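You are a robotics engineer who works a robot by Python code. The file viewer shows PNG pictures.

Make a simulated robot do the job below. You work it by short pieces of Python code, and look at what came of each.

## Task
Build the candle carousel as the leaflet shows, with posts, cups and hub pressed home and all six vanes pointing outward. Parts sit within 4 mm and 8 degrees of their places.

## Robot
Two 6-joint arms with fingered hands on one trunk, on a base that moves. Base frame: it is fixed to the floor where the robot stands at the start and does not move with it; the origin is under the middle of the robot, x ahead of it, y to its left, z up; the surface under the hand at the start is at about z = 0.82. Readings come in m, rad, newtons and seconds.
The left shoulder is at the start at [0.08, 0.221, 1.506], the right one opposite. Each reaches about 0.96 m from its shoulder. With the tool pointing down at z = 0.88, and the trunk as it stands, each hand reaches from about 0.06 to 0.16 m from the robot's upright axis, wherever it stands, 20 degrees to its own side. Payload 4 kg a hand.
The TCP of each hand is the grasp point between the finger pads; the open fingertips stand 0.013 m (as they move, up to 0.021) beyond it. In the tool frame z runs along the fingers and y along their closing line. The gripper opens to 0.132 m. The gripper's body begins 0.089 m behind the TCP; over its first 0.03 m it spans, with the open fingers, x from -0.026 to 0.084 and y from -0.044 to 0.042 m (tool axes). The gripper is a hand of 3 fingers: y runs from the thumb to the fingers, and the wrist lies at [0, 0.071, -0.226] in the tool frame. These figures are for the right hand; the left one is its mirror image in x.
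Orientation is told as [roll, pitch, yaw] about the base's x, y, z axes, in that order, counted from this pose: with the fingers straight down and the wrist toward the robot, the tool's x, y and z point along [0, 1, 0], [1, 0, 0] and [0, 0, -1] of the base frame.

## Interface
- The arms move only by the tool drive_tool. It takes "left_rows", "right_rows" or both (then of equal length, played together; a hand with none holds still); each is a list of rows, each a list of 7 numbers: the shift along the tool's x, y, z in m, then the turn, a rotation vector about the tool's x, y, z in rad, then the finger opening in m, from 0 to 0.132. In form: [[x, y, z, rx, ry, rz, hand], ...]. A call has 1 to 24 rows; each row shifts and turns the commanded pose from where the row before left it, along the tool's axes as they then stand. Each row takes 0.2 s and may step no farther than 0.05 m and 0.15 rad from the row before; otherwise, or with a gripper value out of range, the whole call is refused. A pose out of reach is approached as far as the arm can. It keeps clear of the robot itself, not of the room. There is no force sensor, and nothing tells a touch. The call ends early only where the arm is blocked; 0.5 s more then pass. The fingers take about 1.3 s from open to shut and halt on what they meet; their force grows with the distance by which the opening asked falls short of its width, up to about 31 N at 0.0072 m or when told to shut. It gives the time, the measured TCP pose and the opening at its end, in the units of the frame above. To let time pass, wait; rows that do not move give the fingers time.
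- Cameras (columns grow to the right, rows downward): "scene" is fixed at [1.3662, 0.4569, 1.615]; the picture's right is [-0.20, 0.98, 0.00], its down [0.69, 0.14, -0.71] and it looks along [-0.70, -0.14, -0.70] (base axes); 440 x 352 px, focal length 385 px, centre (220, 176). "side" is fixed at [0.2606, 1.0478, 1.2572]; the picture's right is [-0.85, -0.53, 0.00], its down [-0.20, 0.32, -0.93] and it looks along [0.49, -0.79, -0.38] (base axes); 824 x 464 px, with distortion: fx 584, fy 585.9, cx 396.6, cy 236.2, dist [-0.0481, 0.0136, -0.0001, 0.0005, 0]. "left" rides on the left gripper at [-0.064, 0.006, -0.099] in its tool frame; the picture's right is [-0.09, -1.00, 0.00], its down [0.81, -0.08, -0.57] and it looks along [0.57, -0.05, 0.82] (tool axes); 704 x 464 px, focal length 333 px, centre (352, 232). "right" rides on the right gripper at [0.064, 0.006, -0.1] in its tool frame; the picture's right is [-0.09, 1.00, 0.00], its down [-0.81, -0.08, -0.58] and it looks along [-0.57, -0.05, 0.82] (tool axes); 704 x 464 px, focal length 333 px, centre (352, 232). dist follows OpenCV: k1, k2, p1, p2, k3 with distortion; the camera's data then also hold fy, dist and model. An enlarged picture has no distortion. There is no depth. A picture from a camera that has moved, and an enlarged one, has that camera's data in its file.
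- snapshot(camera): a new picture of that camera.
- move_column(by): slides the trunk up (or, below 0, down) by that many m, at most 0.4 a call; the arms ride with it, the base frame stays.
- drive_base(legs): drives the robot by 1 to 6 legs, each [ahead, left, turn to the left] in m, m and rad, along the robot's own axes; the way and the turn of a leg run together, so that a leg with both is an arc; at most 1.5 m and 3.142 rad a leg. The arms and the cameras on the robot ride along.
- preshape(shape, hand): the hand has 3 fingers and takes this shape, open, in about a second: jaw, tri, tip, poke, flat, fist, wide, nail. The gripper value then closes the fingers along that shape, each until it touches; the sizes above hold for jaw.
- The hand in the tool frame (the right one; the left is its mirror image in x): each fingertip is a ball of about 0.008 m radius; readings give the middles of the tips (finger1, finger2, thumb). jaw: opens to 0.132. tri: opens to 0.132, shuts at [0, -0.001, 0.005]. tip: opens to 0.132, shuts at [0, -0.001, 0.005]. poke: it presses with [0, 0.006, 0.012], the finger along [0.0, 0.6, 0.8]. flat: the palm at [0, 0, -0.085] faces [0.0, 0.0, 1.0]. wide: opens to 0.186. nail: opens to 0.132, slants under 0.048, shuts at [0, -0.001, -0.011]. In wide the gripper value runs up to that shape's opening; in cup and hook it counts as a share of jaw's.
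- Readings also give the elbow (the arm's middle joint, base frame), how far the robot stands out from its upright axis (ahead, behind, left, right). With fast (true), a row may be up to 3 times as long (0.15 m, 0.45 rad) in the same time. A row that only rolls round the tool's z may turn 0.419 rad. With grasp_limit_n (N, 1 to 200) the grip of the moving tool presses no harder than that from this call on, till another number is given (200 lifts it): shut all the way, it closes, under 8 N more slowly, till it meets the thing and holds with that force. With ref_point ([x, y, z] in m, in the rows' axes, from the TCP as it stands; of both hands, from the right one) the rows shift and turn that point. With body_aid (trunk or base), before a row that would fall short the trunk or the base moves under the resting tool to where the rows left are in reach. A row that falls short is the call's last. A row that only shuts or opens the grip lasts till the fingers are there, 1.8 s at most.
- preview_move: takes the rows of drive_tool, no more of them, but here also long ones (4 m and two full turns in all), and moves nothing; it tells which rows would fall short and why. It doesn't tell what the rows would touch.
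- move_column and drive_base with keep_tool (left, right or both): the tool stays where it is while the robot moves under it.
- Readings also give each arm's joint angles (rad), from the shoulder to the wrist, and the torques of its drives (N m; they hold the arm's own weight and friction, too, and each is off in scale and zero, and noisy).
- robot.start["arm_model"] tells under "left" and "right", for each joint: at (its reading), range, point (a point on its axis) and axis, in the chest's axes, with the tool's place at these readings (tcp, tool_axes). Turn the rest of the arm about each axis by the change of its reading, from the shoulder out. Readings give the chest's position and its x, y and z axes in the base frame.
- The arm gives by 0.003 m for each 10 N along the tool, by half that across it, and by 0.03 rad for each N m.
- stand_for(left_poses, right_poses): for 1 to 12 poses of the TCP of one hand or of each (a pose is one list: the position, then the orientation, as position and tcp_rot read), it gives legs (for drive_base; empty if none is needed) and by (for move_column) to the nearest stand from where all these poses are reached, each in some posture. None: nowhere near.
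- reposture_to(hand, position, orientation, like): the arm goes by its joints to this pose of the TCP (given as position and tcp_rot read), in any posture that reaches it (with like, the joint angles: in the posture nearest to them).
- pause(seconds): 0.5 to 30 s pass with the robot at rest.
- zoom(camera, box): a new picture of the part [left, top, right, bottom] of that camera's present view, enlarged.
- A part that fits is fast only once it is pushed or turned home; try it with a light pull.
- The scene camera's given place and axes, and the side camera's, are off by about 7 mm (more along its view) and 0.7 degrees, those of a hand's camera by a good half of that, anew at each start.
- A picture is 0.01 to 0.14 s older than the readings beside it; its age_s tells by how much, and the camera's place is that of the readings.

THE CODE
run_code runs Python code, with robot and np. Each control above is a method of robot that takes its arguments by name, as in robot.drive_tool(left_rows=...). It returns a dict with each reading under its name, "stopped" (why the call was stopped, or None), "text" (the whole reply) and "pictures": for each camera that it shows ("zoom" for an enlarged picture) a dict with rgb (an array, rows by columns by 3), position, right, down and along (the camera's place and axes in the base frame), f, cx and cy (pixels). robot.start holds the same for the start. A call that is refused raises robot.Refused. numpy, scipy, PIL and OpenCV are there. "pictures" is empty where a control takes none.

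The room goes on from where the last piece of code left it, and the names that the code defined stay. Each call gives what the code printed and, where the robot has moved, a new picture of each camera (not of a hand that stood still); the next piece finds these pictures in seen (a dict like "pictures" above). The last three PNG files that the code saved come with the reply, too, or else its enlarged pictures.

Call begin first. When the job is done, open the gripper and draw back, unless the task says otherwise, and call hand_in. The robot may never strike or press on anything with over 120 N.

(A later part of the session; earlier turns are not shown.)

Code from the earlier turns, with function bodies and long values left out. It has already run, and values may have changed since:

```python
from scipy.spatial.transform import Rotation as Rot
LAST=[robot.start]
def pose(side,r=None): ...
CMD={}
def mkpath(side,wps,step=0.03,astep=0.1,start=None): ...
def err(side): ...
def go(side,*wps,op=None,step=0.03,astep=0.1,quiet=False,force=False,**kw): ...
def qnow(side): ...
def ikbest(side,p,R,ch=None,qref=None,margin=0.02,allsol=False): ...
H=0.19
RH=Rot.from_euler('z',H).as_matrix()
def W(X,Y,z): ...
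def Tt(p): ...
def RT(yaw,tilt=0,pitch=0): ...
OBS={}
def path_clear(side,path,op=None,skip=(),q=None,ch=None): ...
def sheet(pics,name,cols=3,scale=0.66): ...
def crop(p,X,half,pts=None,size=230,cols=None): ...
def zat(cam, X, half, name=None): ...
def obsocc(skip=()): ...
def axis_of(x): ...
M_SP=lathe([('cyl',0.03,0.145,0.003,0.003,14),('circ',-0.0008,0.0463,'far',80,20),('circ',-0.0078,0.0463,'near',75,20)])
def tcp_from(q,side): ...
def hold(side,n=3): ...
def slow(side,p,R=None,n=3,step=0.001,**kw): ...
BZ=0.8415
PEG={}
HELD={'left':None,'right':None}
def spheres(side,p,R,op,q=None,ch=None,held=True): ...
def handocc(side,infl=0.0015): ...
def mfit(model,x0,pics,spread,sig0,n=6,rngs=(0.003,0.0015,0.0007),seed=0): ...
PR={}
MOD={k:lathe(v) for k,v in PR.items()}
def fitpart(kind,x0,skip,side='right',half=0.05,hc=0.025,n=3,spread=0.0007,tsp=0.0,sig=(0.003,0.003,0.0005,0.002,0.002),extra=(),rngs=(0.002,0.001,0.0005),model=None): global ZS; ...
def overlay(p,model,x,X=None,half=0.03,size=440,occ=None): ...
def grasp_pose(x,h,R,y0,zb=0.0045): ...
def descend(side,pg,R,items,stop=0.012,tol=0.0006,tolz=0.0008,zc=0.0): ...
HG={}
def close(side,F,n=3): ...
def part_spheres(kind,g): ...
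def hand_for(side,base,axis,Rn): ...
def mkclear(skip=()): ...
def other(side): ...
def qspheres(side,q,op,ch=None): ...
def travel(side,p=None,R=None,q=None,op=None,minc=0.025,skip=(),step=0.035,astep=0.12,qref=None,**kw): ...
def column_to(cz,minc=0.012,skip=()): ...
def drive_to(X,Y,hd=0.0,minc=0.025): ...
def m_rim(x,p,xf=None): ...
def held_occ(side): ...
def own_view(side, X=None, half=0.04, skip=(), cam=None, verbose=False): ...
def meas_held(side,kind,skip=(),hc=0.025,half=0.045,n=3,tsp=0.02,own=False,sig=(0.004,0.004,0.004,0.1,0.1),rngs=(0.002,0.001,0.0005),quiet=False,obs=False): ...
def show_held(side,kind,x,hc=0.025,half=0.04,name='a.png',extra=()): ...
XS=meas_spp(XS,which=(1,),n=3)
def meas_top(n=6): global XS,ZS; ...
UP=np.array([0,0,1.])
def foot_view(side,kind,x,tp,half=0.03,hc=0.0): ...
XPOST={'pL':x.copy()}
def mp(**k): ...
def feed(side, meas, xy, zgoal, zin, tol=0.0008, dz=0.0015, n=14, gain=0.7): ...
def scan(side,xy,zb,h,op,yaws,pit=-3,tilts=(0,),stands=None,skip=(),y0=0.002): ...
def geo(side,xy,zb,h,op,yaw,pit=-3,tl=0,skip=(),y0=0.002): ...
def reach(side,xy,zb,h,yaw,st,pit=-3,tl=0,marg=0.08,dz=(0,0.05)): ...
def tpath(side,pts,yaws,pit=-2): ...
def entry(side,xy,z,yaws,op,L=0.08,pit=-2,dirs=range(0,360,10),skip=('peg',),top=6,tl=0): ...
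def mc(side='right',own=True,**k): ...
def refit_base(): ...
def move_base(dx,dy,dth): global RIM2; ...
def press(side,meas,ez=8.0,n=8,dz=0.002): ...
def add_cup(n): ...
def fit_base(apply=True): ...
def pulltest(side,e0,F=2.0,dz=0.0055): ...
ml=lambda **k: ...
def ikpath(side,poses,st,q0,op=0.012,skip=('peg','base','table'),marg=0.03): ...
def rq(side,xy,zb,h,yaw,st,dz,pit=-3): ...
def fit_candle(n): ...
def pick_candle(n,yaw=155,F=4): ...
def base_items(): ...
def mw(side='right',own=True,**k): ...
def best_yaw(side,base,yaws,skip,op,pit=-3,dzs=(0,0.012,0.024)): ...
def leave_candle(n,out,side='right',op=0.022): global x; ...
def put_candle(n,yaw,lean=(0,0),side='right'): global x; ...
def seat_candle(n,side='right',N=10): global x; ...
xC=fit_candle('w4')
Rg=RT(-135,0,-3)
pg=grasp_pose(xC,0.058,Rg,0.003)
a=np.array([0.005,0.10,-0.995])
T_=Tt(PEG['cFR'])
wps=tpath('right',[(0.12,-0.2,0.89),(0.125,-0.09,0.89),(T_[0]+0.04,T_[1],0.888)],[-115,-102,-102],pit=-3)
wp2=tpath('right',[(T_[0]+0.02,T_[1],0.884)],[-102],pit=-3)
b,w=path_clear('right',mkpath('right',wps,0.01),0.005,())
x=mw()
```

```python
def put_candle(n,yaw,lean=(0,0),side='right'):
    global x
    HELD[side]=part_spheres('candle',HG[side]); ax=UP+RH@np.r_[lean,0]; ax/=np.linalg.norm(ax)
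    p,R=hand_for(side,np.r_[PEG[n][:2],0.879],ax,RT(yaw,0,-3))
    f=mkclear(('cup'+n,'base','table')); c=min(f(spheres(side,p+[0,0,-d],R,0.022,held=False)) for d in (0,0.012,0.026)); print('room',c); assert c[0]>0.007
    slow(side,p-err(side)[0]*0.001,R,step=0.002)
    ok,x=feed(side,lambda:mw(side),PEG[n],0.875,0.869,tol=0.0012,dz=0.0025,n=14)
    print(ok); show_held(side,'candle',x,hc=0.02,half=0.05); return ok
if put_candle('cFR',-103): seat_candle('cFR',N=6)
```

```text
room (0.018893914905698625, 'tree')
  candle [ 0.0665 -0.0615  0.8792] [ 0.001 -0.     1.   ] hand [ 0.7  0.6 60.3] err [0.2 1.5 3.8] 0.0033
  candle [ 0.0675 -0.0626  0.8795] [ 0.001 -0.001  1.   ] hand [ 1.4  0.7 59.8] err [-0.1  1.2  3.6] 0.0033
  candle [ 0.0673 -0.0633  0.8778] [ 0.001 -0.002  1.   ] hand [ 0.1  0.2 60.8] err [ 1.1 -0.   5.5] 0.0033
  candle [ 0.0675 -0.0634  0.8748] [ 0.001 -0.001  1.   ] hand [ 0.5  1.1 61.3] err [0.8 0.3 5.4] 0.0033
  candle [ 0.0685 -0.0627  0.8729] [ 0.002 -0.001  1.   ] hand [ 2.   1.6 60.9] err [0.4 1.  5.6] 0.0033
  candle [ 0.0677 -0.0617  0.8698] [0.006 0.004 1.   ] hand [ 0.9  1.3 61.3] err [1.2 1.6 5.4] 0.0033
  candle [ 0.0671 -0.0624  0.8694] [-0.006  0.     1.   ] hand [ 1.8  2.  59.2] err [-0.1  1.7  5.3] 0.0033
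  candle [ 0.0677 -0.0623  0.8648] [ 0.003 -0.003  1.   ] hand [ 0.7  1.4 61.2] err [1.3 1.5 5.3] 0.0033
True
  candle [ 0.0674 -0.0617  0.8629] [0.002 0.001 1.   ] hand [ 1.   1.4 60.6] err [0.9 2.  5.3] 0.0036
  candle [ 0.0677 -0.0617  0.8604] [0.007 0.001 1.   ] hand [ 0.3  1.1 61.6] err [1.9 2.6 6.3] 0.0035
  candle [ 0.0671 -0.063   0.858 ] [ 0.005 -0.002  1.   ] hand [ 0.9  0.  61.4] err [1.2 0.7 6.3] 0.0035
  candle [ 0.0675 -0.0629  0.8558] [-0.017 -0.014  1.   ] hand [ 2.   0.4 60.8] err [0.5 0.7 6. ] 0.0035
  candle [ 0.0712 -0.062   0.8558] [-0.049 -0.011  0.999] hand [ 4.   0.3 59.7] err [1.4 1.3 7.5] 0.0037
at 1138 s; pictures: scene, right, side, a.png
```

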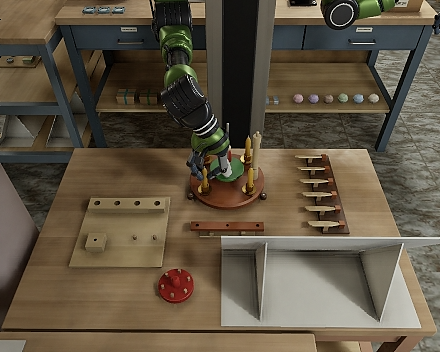

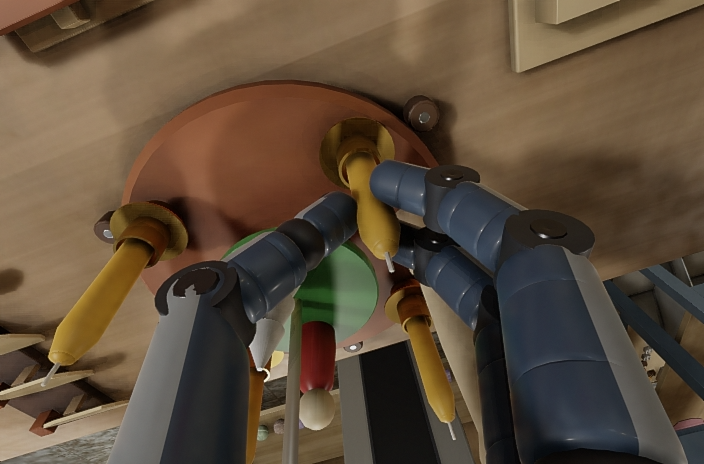

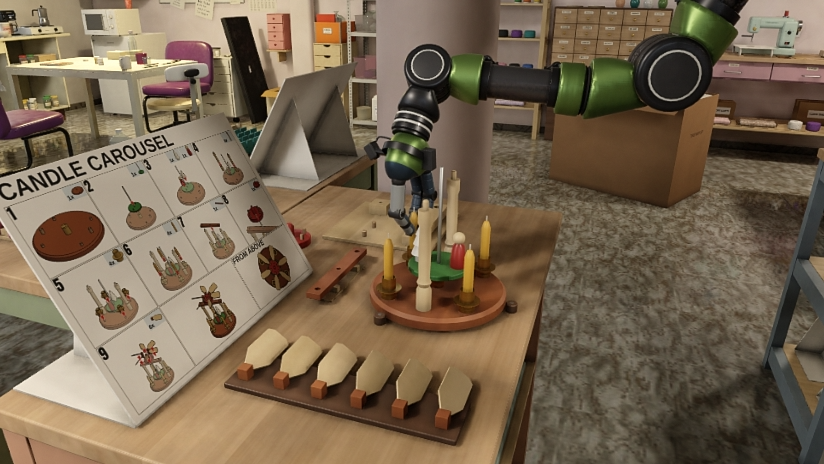

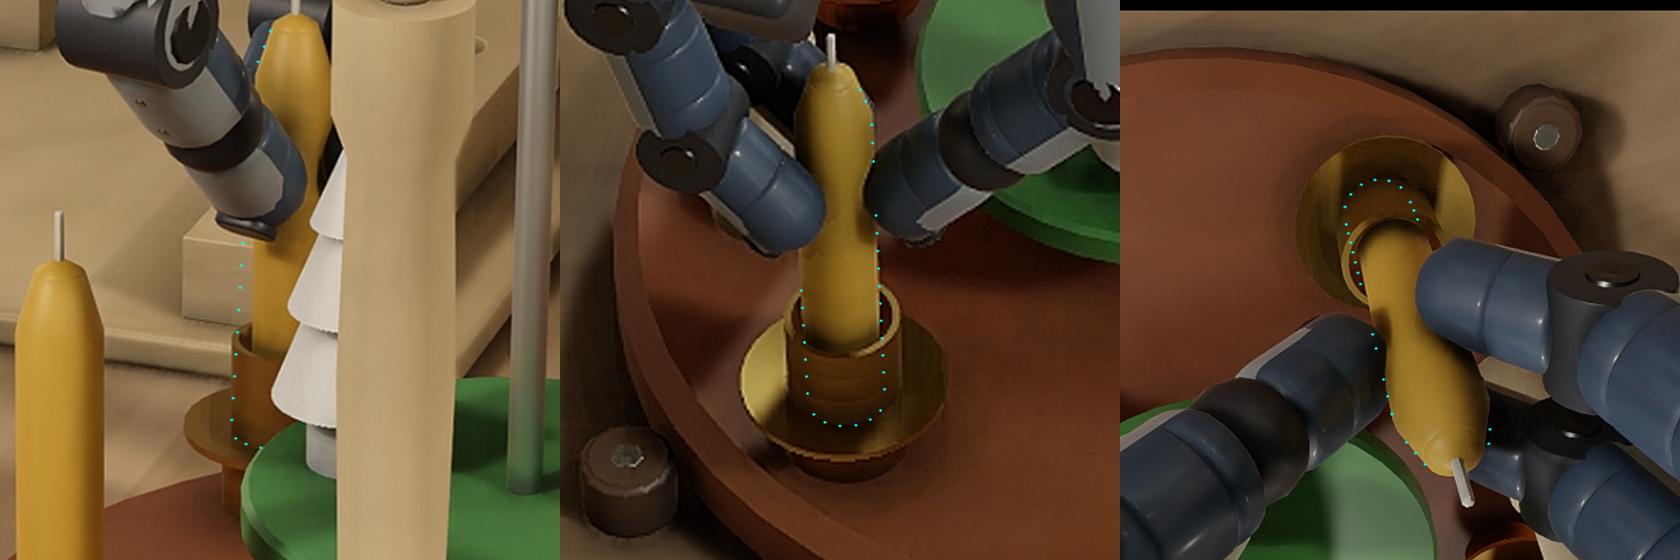

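```python
leave_candle('cFR',(0.05,-0.01,0))
wps=[(W(0.12,-0.2,1.0),RT(-115,0,-3))]
b,w=path_clear('right',mkpath('right',wps,0.01),0.022); print(b,w); assert b[0]>0.015 and w<0.001
go('right',*wps,step=0.02)
for st in [(-0.527,0.031,1.5),(-0.527,-0.03,1.5),(-0.527,-0.03,1.55),(-0.5,-0.05,1.55),(-0.5,-0.05,1.58)]:
    R=RT(181,0,-3)
    print(st,ikpath('right',[(W(0.1765,-0.0017,z),R) for z in (0.90,0.843)],st,np.array([-0.3,0.5,0,1.0,-0.2,-1.0,-2.6]))[:2],ikpath('right',[(W(0.1765,-0.0017,1.06),R),(W(0.006,-0.0044,1.06),R),(W(0.006,-0.0044,1.0),R)],st,np.array([-0.3,0.5,0,1.0,-0.2,-1.0,-2.6]))[:2])
zs=[zat('side',W(0.1765,-0.0017,0.84),0.06),zat('scene',W(0.1765,-0.0017,0.84),0.1)]
sheet(zs,'a.png',cols=2,scale=1.2)
```

```text
(0.0183, 'postR', 5) 5.352191011261774e-09
placed cFR [ 0.0674 -0.0628  0.8554] [0.004 0.002 1.   ] [0.85, 0.83]
(0.0348, 'cancFR', 0) 1.7895839512918357e-11
right at [0.7773 0.1505 1.0074] err mm/deg [0.69 3.24 7.4 ] [0.2  0.48 0.15] open 0.0207
(-0.527, 0.031, 1.5) (np.float64(0.0134), np.float64(0.18)) (np.float64(0.0), np.float64(0.17))
(-0.527, -0.03, 1.5) (np.float64(0.0277), np.float64(0.18)) (np.float64(0.0), np.float64(0.27))
(-0.527, -0.03, 1.55) (np.float64(0.0533), np.float64(0.18)) (np.float64(0.0), np.float64(0.31))
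(-0.5, -0.05, 1.55) (np.float64(0.0426), np.float64(0.18)) (np.float64(0.0), np.float64(0.35))
(-0.5, -0.05, 1.58) (np.float64(0.0596), np.float64(0.18)) (np.float64(0.0), np.float64(0.38))
at 1150 s; pictures: scene, right, side, a.png
```

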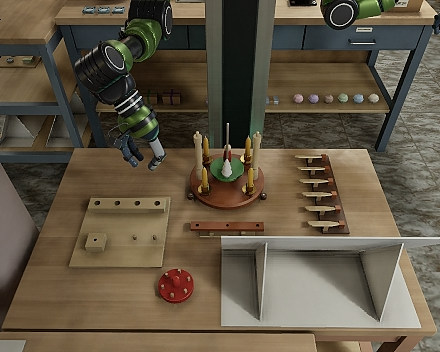

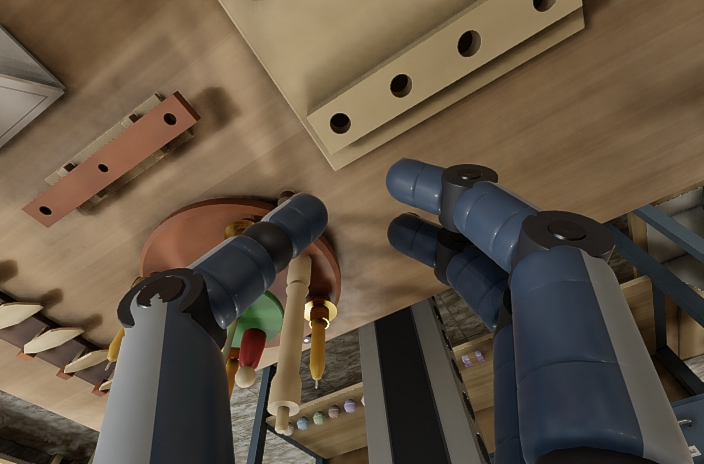

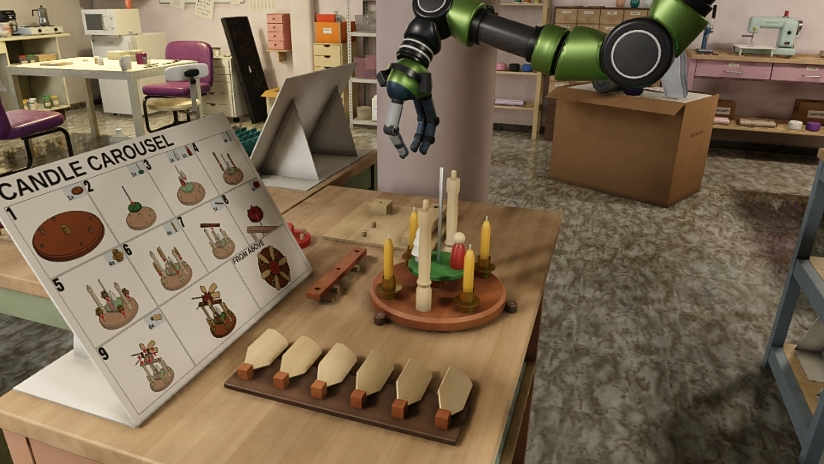

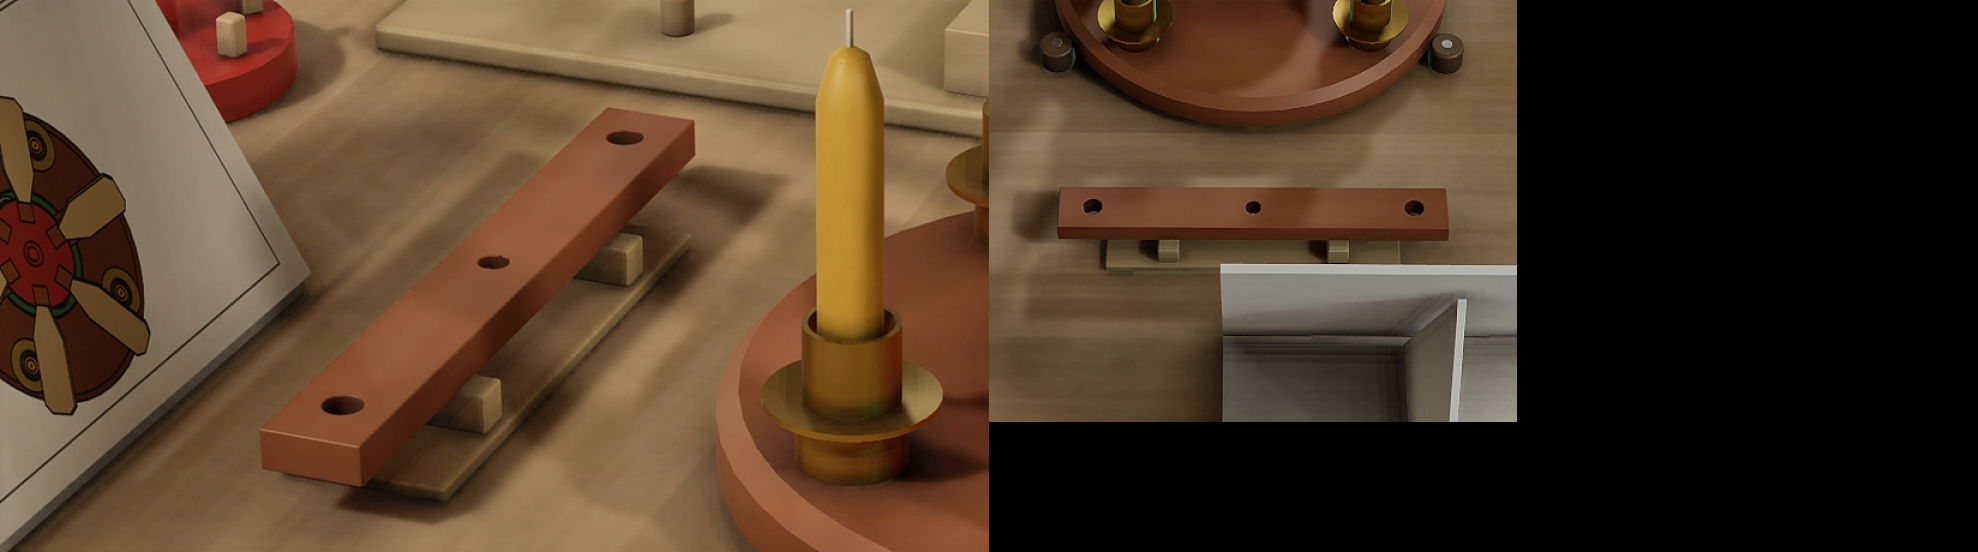

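```python
from scipy.spatial import ConvexHull
def Rof(x): return Rot.from_rotvec(x[3:6]).as_matrix()@RH
def xof(p,R): return np.r_[p,Rot.from_matrix(R@RH.T).as_rotvec()]
def hull_edges(V):
    h=ConvexHull(V); eq=[]; idx=[]
    for e in h.equations:
        for i,f in enumerate(eq):
            if np.allclose(e,f,atol=1e-6): idx.append(i); break
        else: eq.append(e); idx.append(len(eq)-1)
    E={}
    for s,i in zip(h.simplices,idx):
        for a,b in ((0,1),(1,2),(0,2)): E.setdefault(tuple(sorted((s[a],s[b]))),[]).append(i)
    return np.array(eq),[(a,b,f[0],f[1]) for (a,b),f in E.items() if f[0]!=f[1]]
def box(c,s,R=np.eye(3)): return np.array([[i,j,k] for i in (-.5,.5) for j in (-.5,.5) for k in (-.5,.5)])*s@R.T+c
class Poly:
    # convex pieces + flat circles, in the part's own axes
    def __init__(s,pieces,circles=(),ds=0.003,trim=0.001,minang=25,solids=()):
        s.eqs=[]; P=[];T=[];N1=[];N2=[];K=[];CR=[]; s.pieces=pieces
        for k,V in enumerate(pieces):
            eq,E=hull_edges(V); s.eqs.append(eq)
            for a,b,f1,f2 in E:
                d=V[b]-V[a]; L=np.linalg.norm(d)
                if L<2.5*trim: continue
                n=max(2,int(L/ds)); n=min(n,24)
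                for t in np.linspace(trim/L,1-trim/L,n):
                    P.append(V[a]+d*t);T.append(d/L);N1.append(eq[f1][:3]);N2.append(eq[f2][:3]);K.append(k);CR.append(eq[f1][:3]@eq[f2][:3]<np.cos(np.radians(minang)))
        for V in solids: s.eqs.append(hull_edges(V)[0])
        for c,r,nz,n in circles:
            for t in np.arange(n)*2*np.pi/n:
                P.append(np.array(c)+r*np.array([np.cos(t),np.sin(t),0]));T.append(np.array([-np.sin(t),np.cos(t),0]));N1.append([0,0,nz]);N2.append([0,0,nz] if nz else [0,0,1]);K.append(-1);CR.append(True)
        s.P,s.T,s.N1,s.N2,s.K,s.CR=map(np.array,(P,T,N1,N2,K,CR))
    def __call__(s,x,p,xf=None):
        R=Rof(x); return s.P@R.T+x[:3],s.T@R.T
    def vis(s,x,p,P=None):
        R=Rof(x); o=R.T@(p['position']-x[:3]); D=o-s.P; Dn=D/np.linalg.norm(D,axis=1,keepdims=True)
        a=(s.N1*Dn).sum(1); b=(s.N2*Dn).sum(1)
        ok=((a>0.03)|(b>0.03))&(s.CR|(a*b<0))
        ok&=~((a>0)&(b>0)&(np.minimum(a,b)<0.12)&(s.K>=0))
        for k,eq in enumerate(s.eqs):
            f0=s.P@eq[:,:3].T+eq[:,3]+0.0001; dd=Dn@eq[:,:3].T
            with np.errstate(all='ignore'): t=-f0/dd
            tin=np.where(dd<0,t,-1e9).max(1); tout=np.where(dd>0,t,1e9).min(1)
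            hit=(tout>np.maximum(tin,0)+1e-5)&~((np.abs(dd)<1e-12)&(f0>0)).any(1)
            ok&=~(hit&(s.K!=k))
        return ok
def mkbar(L,w,t,rh=0.0043,rm=0.0034,d=0.076):   # origin: middle of the top face
    return Poly([box([0,0,-t/2],[w,L,t])],[([0,d,0],rh,1,14),([0,-d,0],rh,1,14),([0,0,0],rm,1,14)],ds=0.004,trim=0.0015)
xB=np.r_[W(0.1765,-0.0017,0.8435),0,0,0.0166]
occ=np.r_[handocc('right'),handocc('left'),obsocc(('bar',))]
zs=[zat('side',xB[:3],0.05),zat('scene',xB[:3],0.08),zat('scene',xB[:3]+RH@[0,-0.06,0],0.04),zat('scene',xB[:3]+RH@[0,0.06,0],0.04)]
for z_ in zs: z_['occ']=occ
B0=mkbar(0.184,0.022,0.010)
def m_(y,p,xf=None):
    P=B0.P.copy(); e=B0.K>=0
    P[e]*=np.array([y[7]/0.022,y[6]/0.184,y[8]/0.010])
    for c,j in ((0.076,9),(-0.076,9),(0,10)):
        k=(~e)&(np.abs(B0.P[:,1]-c)<0.01); r0=0.0043 if j==9 else 0.0034
        P[k]=(B0.P[k]-[0,c,0])*y[j]/r0+[0,c,0]
    R=Rof(y); return P@R.T+y[:3],B0.T@R.T
m_.vis=lambda y,p,P:B0.vis(y,p)
y,info=mfit(m_,np.r_[xB,0.184,0.022,0.010,0.0043,0.0034],zs,np.r_[[0.0003]*3,0,0,0.003,0.002,0.001,0.0005,0,0],[0.002]*3+[0.003,0.003,0.02,0.005,0.004,0.003,0.001,0.001],n=5)
print(Tt(y[:3]),y[3:].round(4),info)
sheet([overlay(z_,m_,y,y[:3],h_,900) for z_,h_ in zip(zs[:2],(0.06,0.1))],'a.png',cols=2,scale=1)
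```

```text
[ 0.1767 -0.0016  0.8433] [-0.0005 -0.0006  0.0156  0.1836  0.0236  0.0097  0.0045  0.0036] {'n': [135, 98, 67, 54], 'inl': [0.9, 0.97, 0.94, 1.0], 'sd': array([0.02, 0.02, 0.02, 0.47, 1.69, 0.25, 0.09, 0.04, 0.05, 0.03, 0.03]), 'score': 328.0}
at 1150 s; pictures: a.png
```

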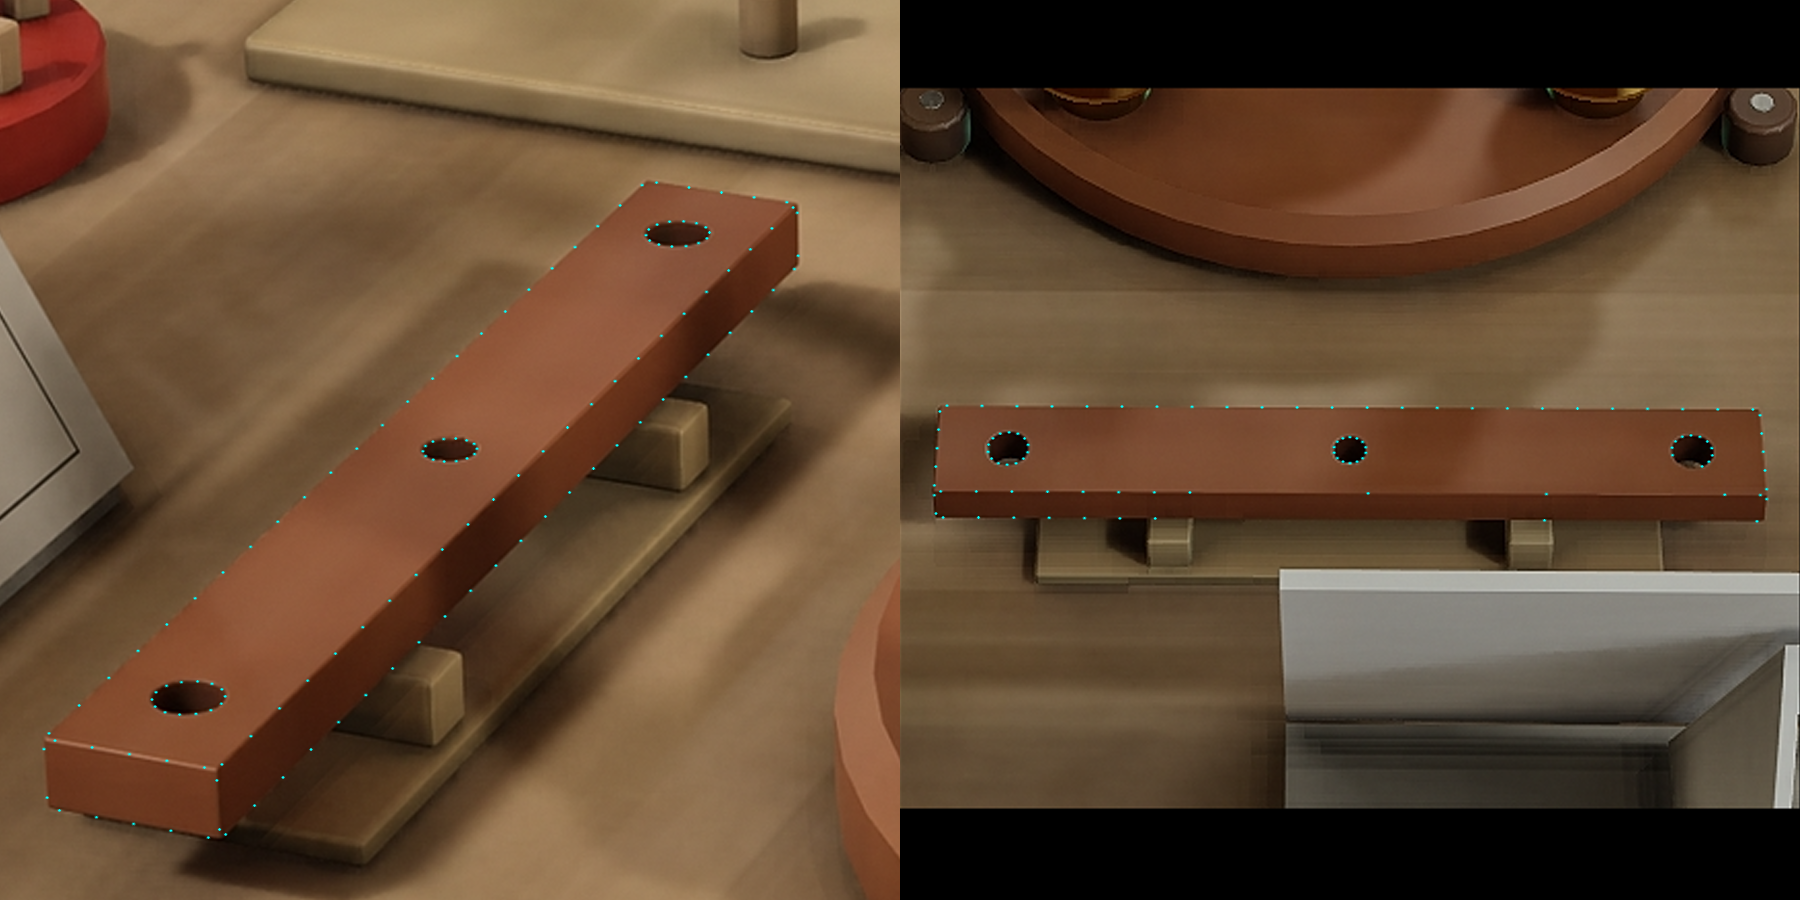

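```python
MOD['bar']=mkbar(0.1836,0.0236,0.0097,0.0045,0.0036); xB=y[:6].copy()
Rg=RT(180+np.degrees(xB[5]),0,-2.5); pg=xB[:3]-[0,0,0.0048]-Rg@np.array([0,-0.0005,0.0045])
for st in [(-0.527,0.035,1.42),(-0.527,0.035,1.45),(-0.527,0.035,1.47),(-0.49,0.035,1.5)]:
    print(st,ikpath('right',[(pg+[0,0,d],Rg) for d in (0.1,0.05,0)],st,np.array([-0.3,0.5,0,1.0,-0.2,-1.0,-2.6]),op=0.045,skip=('bar','table')))
    ch=(W(*st),H); q=ikbest('right',pg,Rg,ch,np.array([-0.3,0.5,0,1.0,-0.2,-1.0,-2.6]))
    if q is not None: print('    arm',mkclear(('bar','table','leaf'))(qspheres('right',q,0.045,ch)))
```

```text
(-0.527, 0.035, 1.42) (np.float64(0.0), np.float64(0.18), (0.014, 'leaf0'), array([-0.31,  0.67,  0.  ,  0.78, -0.24, -0.83, -2.74]))
    arm (0.02009398374514847, 'spindle')
(-0.527, 0.035, 1.45) (np.float64(0.0), np.float64(0.2), (0.014, 'leaf0'), array([-0.31,  0.72,  0.  ,  0.6 , -0.28, -0.71, -2.69]))
    arm (0.025239041295368705, 'base')
(-0.527, 0.035, 1.47) (np.float64(0.0), np.float64(0.22), (0.014, 'leaf0'), array([-0.31,  0.8 ,  0.  ,  0.38, -0.33, -0.57, -2.62]))
    arm (0.02523904082259578, 'base')
(-0.49, 0.035, 1.5) (np.float64(0.0), np.float64(0.24), (0.014, 'leaf0'), array([-0.33,  0.63,  0.  ,  0.6 , -0.33, -0.63, -2.62]))
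    arm (0.025239040367625316, 'base')
at 1150 s; pictures: none, as the robot has not moved
```

```python
column_to(1.46)
qh=ikbest('right',pg+[0,0,0.11],Rg,None,np.array([-0.3,0.5,0,1.0,-0.2,-1.0,-2.6])); print(qh.round(2))
Rm=RT(150,0,-3)
travel('right',W(0.12,-0.22,1.0),Rm,op=0.04,minc=0.05,qref=np.array([0.0,0.5,0,1.2,-0.3,-1.3,-2.6]))
wps=[(W(0.16,-0.1,0.96),RT(172,0,-2.5)),(pg+[0,0,0.09],Rg),(pg+[0,0,0.04],Rg)]
b,w=path_clear('right',mkpath('right',wps,0.01),0.04,('bar',)); print(b,w); assert b[0]>0.015 and w<0.001
go('right',*wps,step=0.02)
ok,q=descend('right',pg,Rg,[(MOD['bar'],xB)]); print(ok)
P_,R_=tcp_from(q,'right'); print('rot err deg',np.degrees(Rot.from_matrix(R_@Rg.T).as_rotvec()).round(2))
sheet([overlay(q,MOD['bar'],xB,xB[:3],0.04,700),crop(zat('side',xB[:3],0.04),xB[:3],0.04,np.zeros((0,3)),700)],'a.png',cols=2,scale=1)
```

```text
column clear (0.11314351224346302, 'cancFR')
chest [0.0982, 0.2543, 1.4607] [-0.711, 0.129]
[-0.31  0.62  0.    1.06 -0.21 -1.06 -2.8 ]
travel 1 clear 0.103 cancFR
right at [0.7797 0.1265 0.9972] err mm/deg [-0.69 -1.12 -2.8 ] [ 0.08 -0.29 -0.29] open 0.0384
(0.0326, 'leaf0', 29) 2.797101270637623e-08
right at [0.7923 0.3527 0.8823] err mm/deg [-2.25 -0.07 -0.7 ] [ 0.32 -0.44 -0.12] open 0.0384
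    vis-read [-0.1  0.8 -0.4] [1.0] [35]
  above [-0.79 -0.92 -1.34]
    vis-read [ 0.   1.2 -0.5] [1.0] [33]
  servo 0 [ 0.74  0.85 -0.54]
    vis-read [-0.9  0.1 -1.1] [1.0] [32]
  servo 1 [ 0.18  0.02 -1.65]
    vis-read [ 1.2  0.2 -0.6] [1.0] [33]
  servo 2 [-0.34  0.59 -0.12]
    vis-read [-0.   0.7 -1.7] [1.0] [33]
  servo 3 [ 0.45 -0.1   0.09]
True
rot err deg [ 0.31 -0.44 -0.1 ]
at 1177 s; pictures: scene, right, left, side, a.png
```

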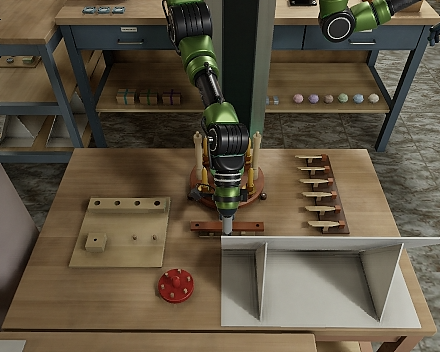

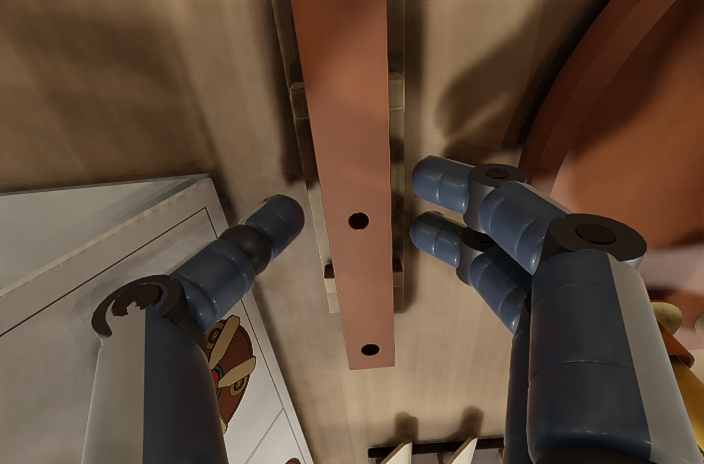

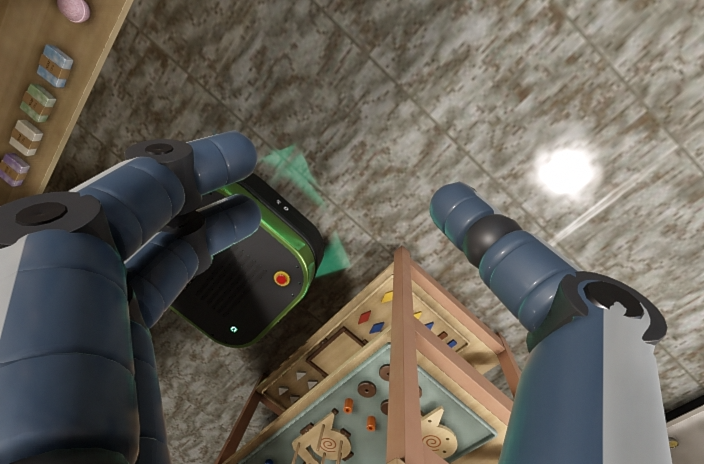

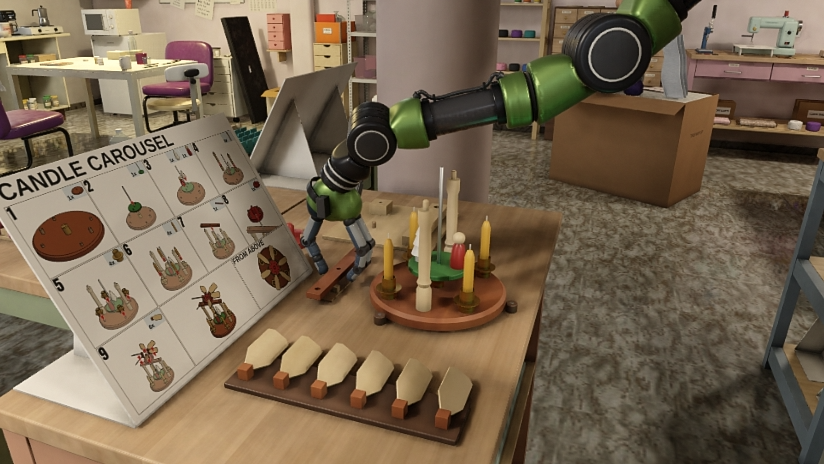

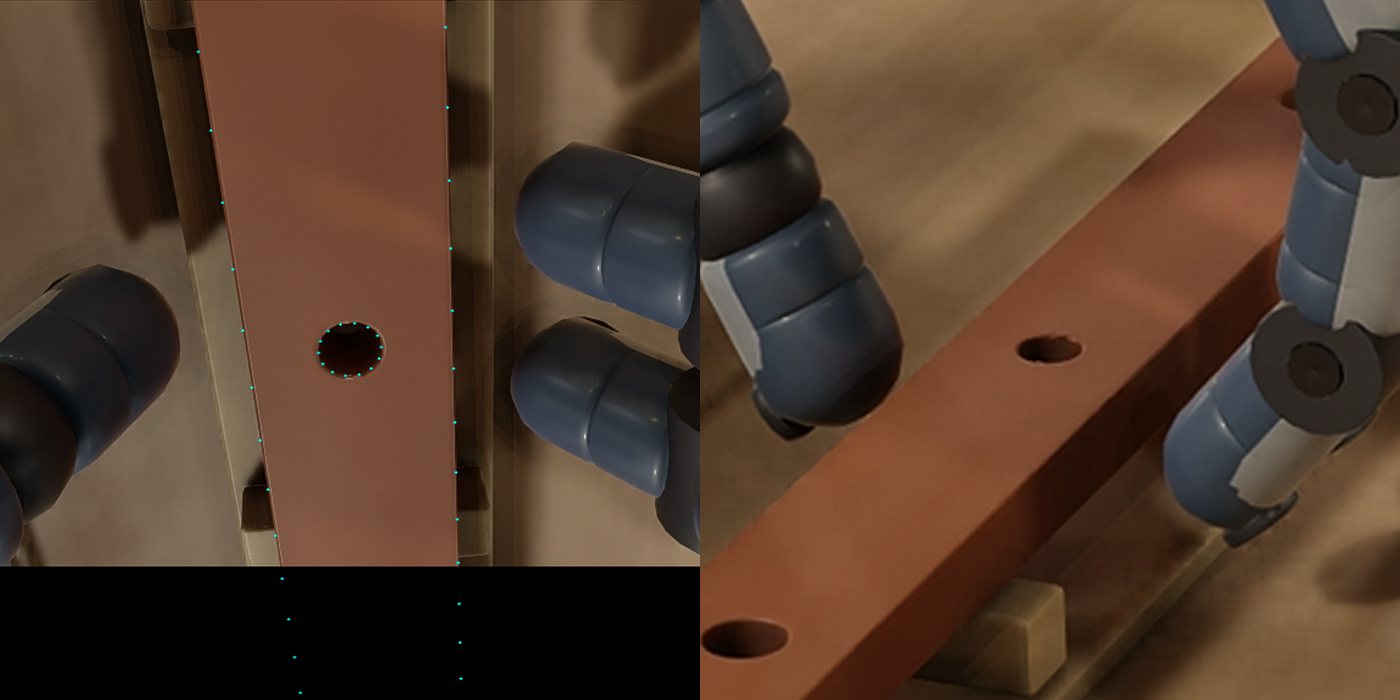

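```python
HG6={}
def to_tool6(side,x):
    P,R=pose(side); return R.T@(x[:3]-P),R.T@Rof(x)
def from_tool6(side):
    P,R=pose(side); g=HG6[side]; return xof(P+R@g[0],R@g[1])
def hand6(side,p,Rp):
    g=HG6[side]; R=Rp@g[1].T; return p-R@g[0],R
def ypr(x): 
    v=RH.T@x[3:6]; return np.degrees(v).round(2)
def meas6(side,kind,views,skip=(),n=2,sig=(0.003,)*3+(0.06,)*3,spread=(0.0006,)*3+(0.01,)*3,extra=(),rngs=(0.002,0.001,0.0005),x0=None,quiet=False):
    global ZS
    x0=from_tool6(side) if x0 is None else x0; R=Rof(x0)
    occ=np.r_[handocc('right'),handocc('left'),obsocc(skip)]
    ZS=[zat(c,x0[:3]+R@np.array(o),h) for c,o,h in views]
    for z_ in ZS: z_['occ']=occ
    ZS+=list(extra)
    x,info=mfit(MOD[kind],x0,ZS,np.array(spread),sig,n=n,rngs=rngs)
    if side:
        HG6[side]=to_tool6(side,x)
    if not quiet: print('  ',kind,Tt(x[:3]),'rot',ypr(x),*(('hand',(HG6[side][0]*1000).round(1),'err',err(side)[0].round(1),LAST[0][side+'_opening']) if side else ()),info['inl'],info['n'])
    return x
VB=[('side',(0,0,0),0.05),('scene',(0,0,0),0.08)]
def show6(kind,x,halves,name='a.png',size=900):
    sheet([overlay(z_,MOD[kind],x,x[:3],h_,size) for z_,h_ in zip(ZS,halves)],name,cols=len(halves),scale=1)
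HG6['right']=to_tool6('right',xB)
close('right',6); close('right',12)
x=meas6('right','bar',VB,('bar',))
del OBS['bar']
slow('right',CMD['right'][0]+[0,0,0.01],step=0.002)
x=meas6('right','bar',VB)
slow('right',CMD['right'][0]+[0,0,0.03],step=0.005); hold('right',3)
x=meas6('right','bar',VB); print(LAST[0]['right_fingertips'])
show6('bar',x,(0.06,0.1))
```

```text
closed 0.0197 [[0.0117, 0.0187, 0.0049], [-0.0121, 0.0173, 0.0047], [0.0002, -0.0181, 0.0043]]
closed 0.0204 [[0.0117, 0.0177, 0.0047], [-0.0121, 0.0173, 0.0047], [0.0002, -0.0181, 0.0043]]
   bar [ 0.1762 -0.0016  0.8442] rot [-0.65 -0.93  0.1 ] hand [-0.8  0.4  0.5] err [ 0.3 -0.3 -0.8] 0.0204 [0.9, 0.96] [78, 76]
   bar [ 0.1748 -0.0025  0.8541] rot [-0.69 -0.77  0.11] hand [-0.3  0.8  0.3] err [-0.6 -0.9 -1.1] 0.0204 [0.91, 0.91] [78, 87]
   bar [ 0.1752 -0.0021  0.8858] rot [-0.67 -0.84  0.08] hand [-1.3  0.  -0.3] err [-0.9 -1.5 -0. ] 0.0204 [0.92, 0.89] [79, 101]
[[0.0117, 0.0177, 0.0047], [-0.0121, 0.0173, 0.0047], [0.0002, -0.0181, 0.0043]]
at 1185 s; pictures: scene, right, side, a.png
```

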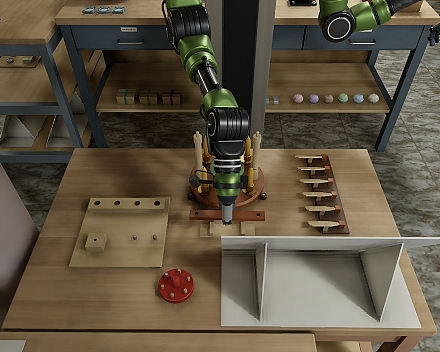

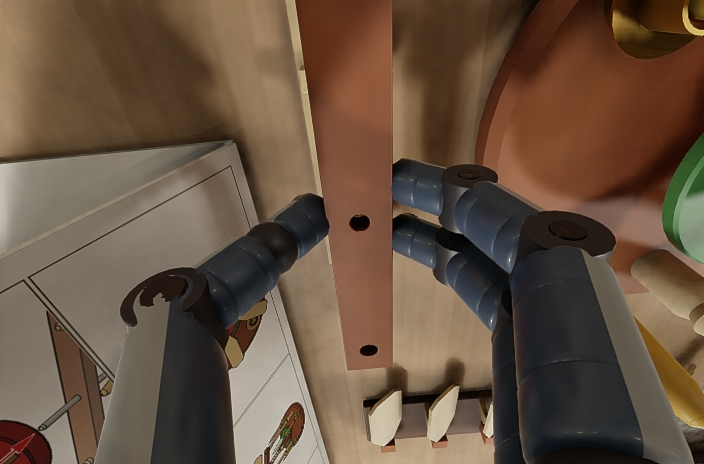

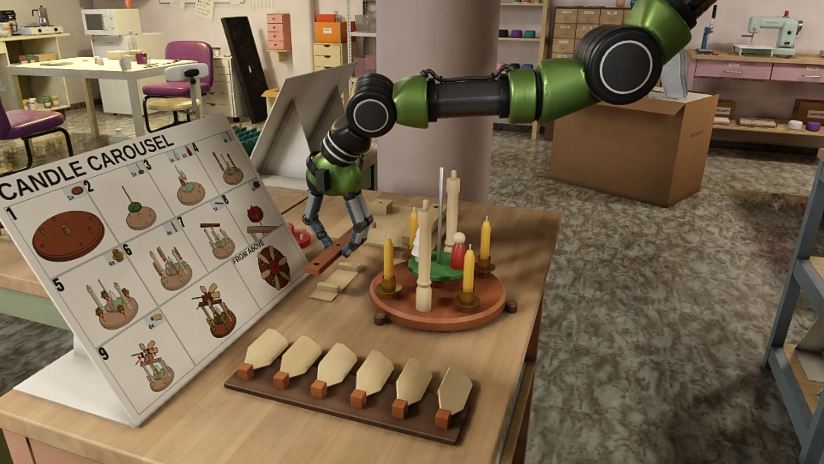

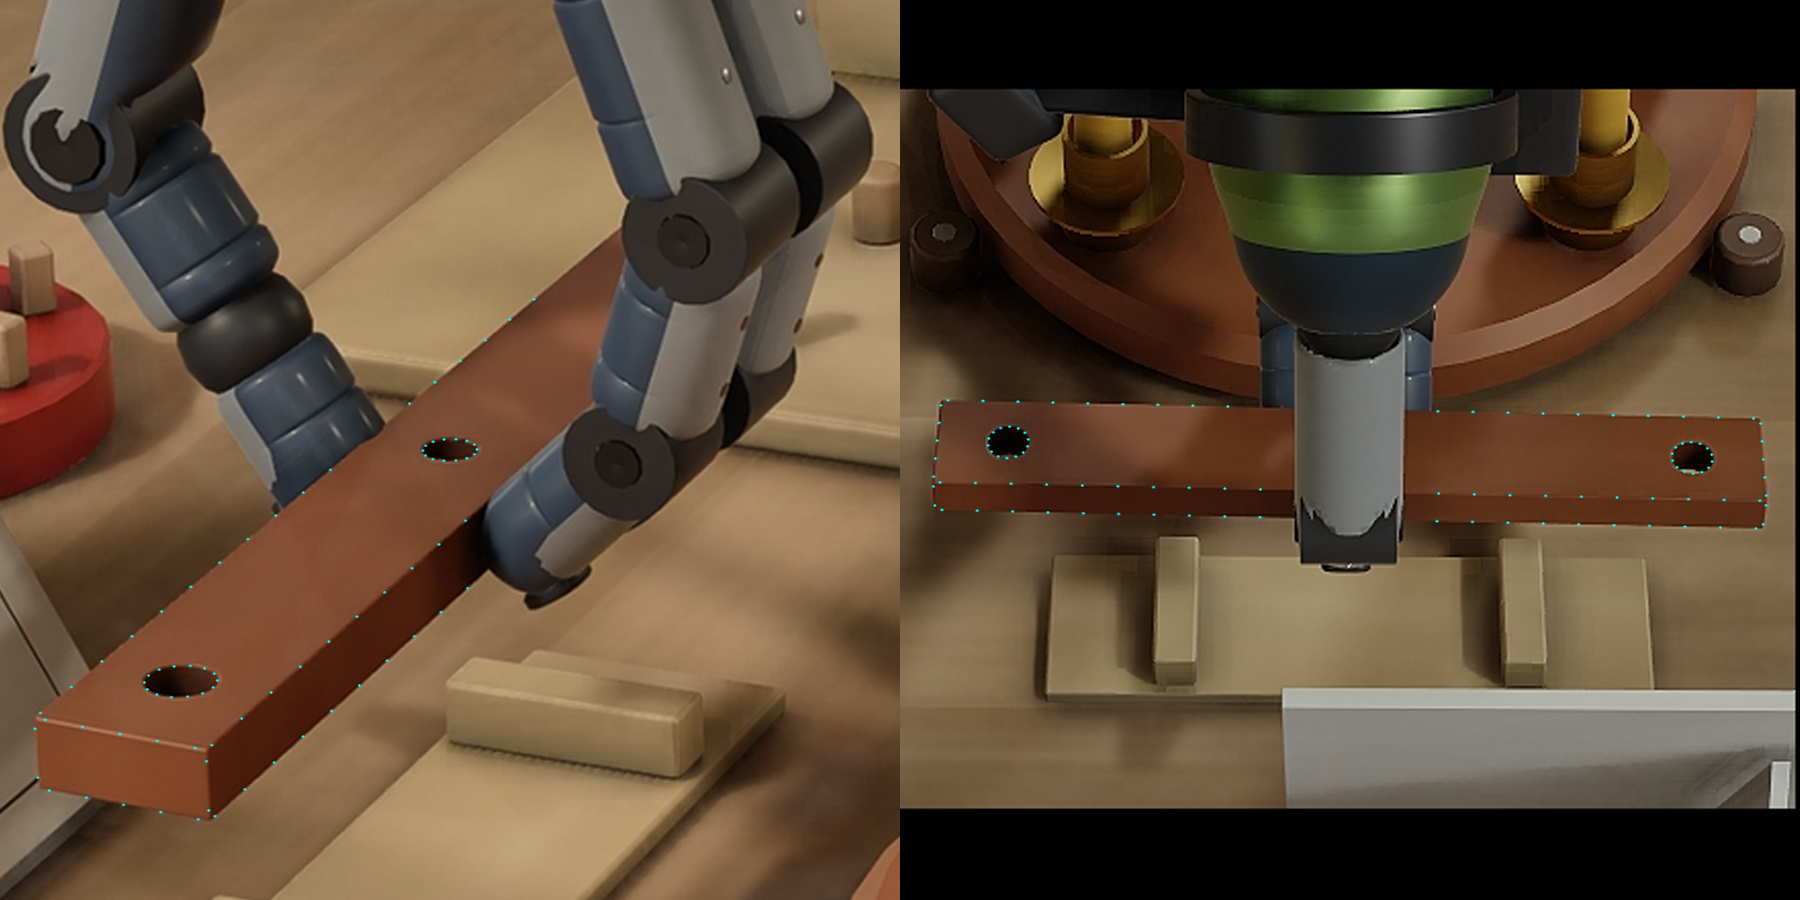

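```python
HELD['right']=np.array([[*(HG6['right'][0]+HG6['right'][1]@np.array([xx,yy,-0.005])),0.0075] for yy in np.linspace(-0.086,0.086,18) for xx in (-0.006,0.006)])
go('right',(CMD['right'][0]+[0,0,0.07],CMD['right'][1]),step=0.012)
column_to(1.56)
print(PR['post'] if 'post' in PR else None)
TOPS={}
for n in ('pL','pR'):
    x,info=fitpart('post',np.r_[PEG[n][:2],BZ+0.0003,0,0],('post'+n[1],),hc=0.135,half=0.035,tsp=0.003,sig=(0.0004,0.0004,0.002,0.02,0.02))
    TOPS[n]=x[:3]+axis_of(x)*0.164; print(n,Tt(TOPS[n]),(RH.T@axis_of(x)).round(4),info['inl'],info['n']); XPOST[n]=x
    if n=='pL': pics=[overlay(z_,MOD['post'],x,TOPS[n]-[0,0,0.012],0.02,450) for z_ in ZS]
    else: pics+=[overlay(z_,MOD['post'],x,TOPS[n]-[0,0,0.012],0.02,450) for z_ in ZS]
_=meas_top(2)
rt=XS[:3]+axis_of(XS)*0.152
zs=[zat('side',rt,0.02),zat('scene',rt,0.02)]
pics+=[overlay(z_,M_SP,XS[:5],rt-[0,0,0.008],0.02,450) for z_ in zs]
print(Tt(rt))
sheet(pics,'a.png',cols=4,scale=1)
```

```text
right at [0.7949 0.3496 0.9559] err mm/deg [ 0.32 -2.71  0.36] [ 0.34 -0.49 -0.12] open 0.0204
column clear (0.0777188152641522, 'leaf0')
chest [0.0988, 0.2562, 1.559] [-0.811, 0.029]
[('cyl', 0.002, 0.028, 0.011, 0.011, 8), ('circ', 0, 0.011, 'near', 65, 8), ('cyl', 0.05, 0.088, 0.0081, 0.009, 7), ('cyl', 0.092, 0.123, 0.009, 0.0081, 6), ('cyl', 0.134, 0.149, 0.0105, 0.0105, 5), ('cyl', 0.154, 0.162, 0.004, 0.004, 3), ('circ', 0.15, 0.0105, 'far', 75, 10), ('circ', 0.15, 0.0105, 'near', 70, 8), ('circ', 0.1627, 0.004, 'far', 80, 7)]
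pL [0.0047 0.0716 1.0066] [ 0.0005 -0.0016  1.    ] [1.0, 0.79] [49, 56]
pR [ 0.0085 -0.0805  1.0066] [-0.0004 -0.0006  1.    ] [0.98, 0.81] [51, 52]
   spindle [ 0.0065 -0.0051  0.8802] [-0.01   0.009  1.   ] spin 0.2 [0.6, 0.7, 0.48, 0.69] 172
[ 0.005  -0.0036  1.0322]
at 1188 s; pictures: scene, right, left, side, a.png
```

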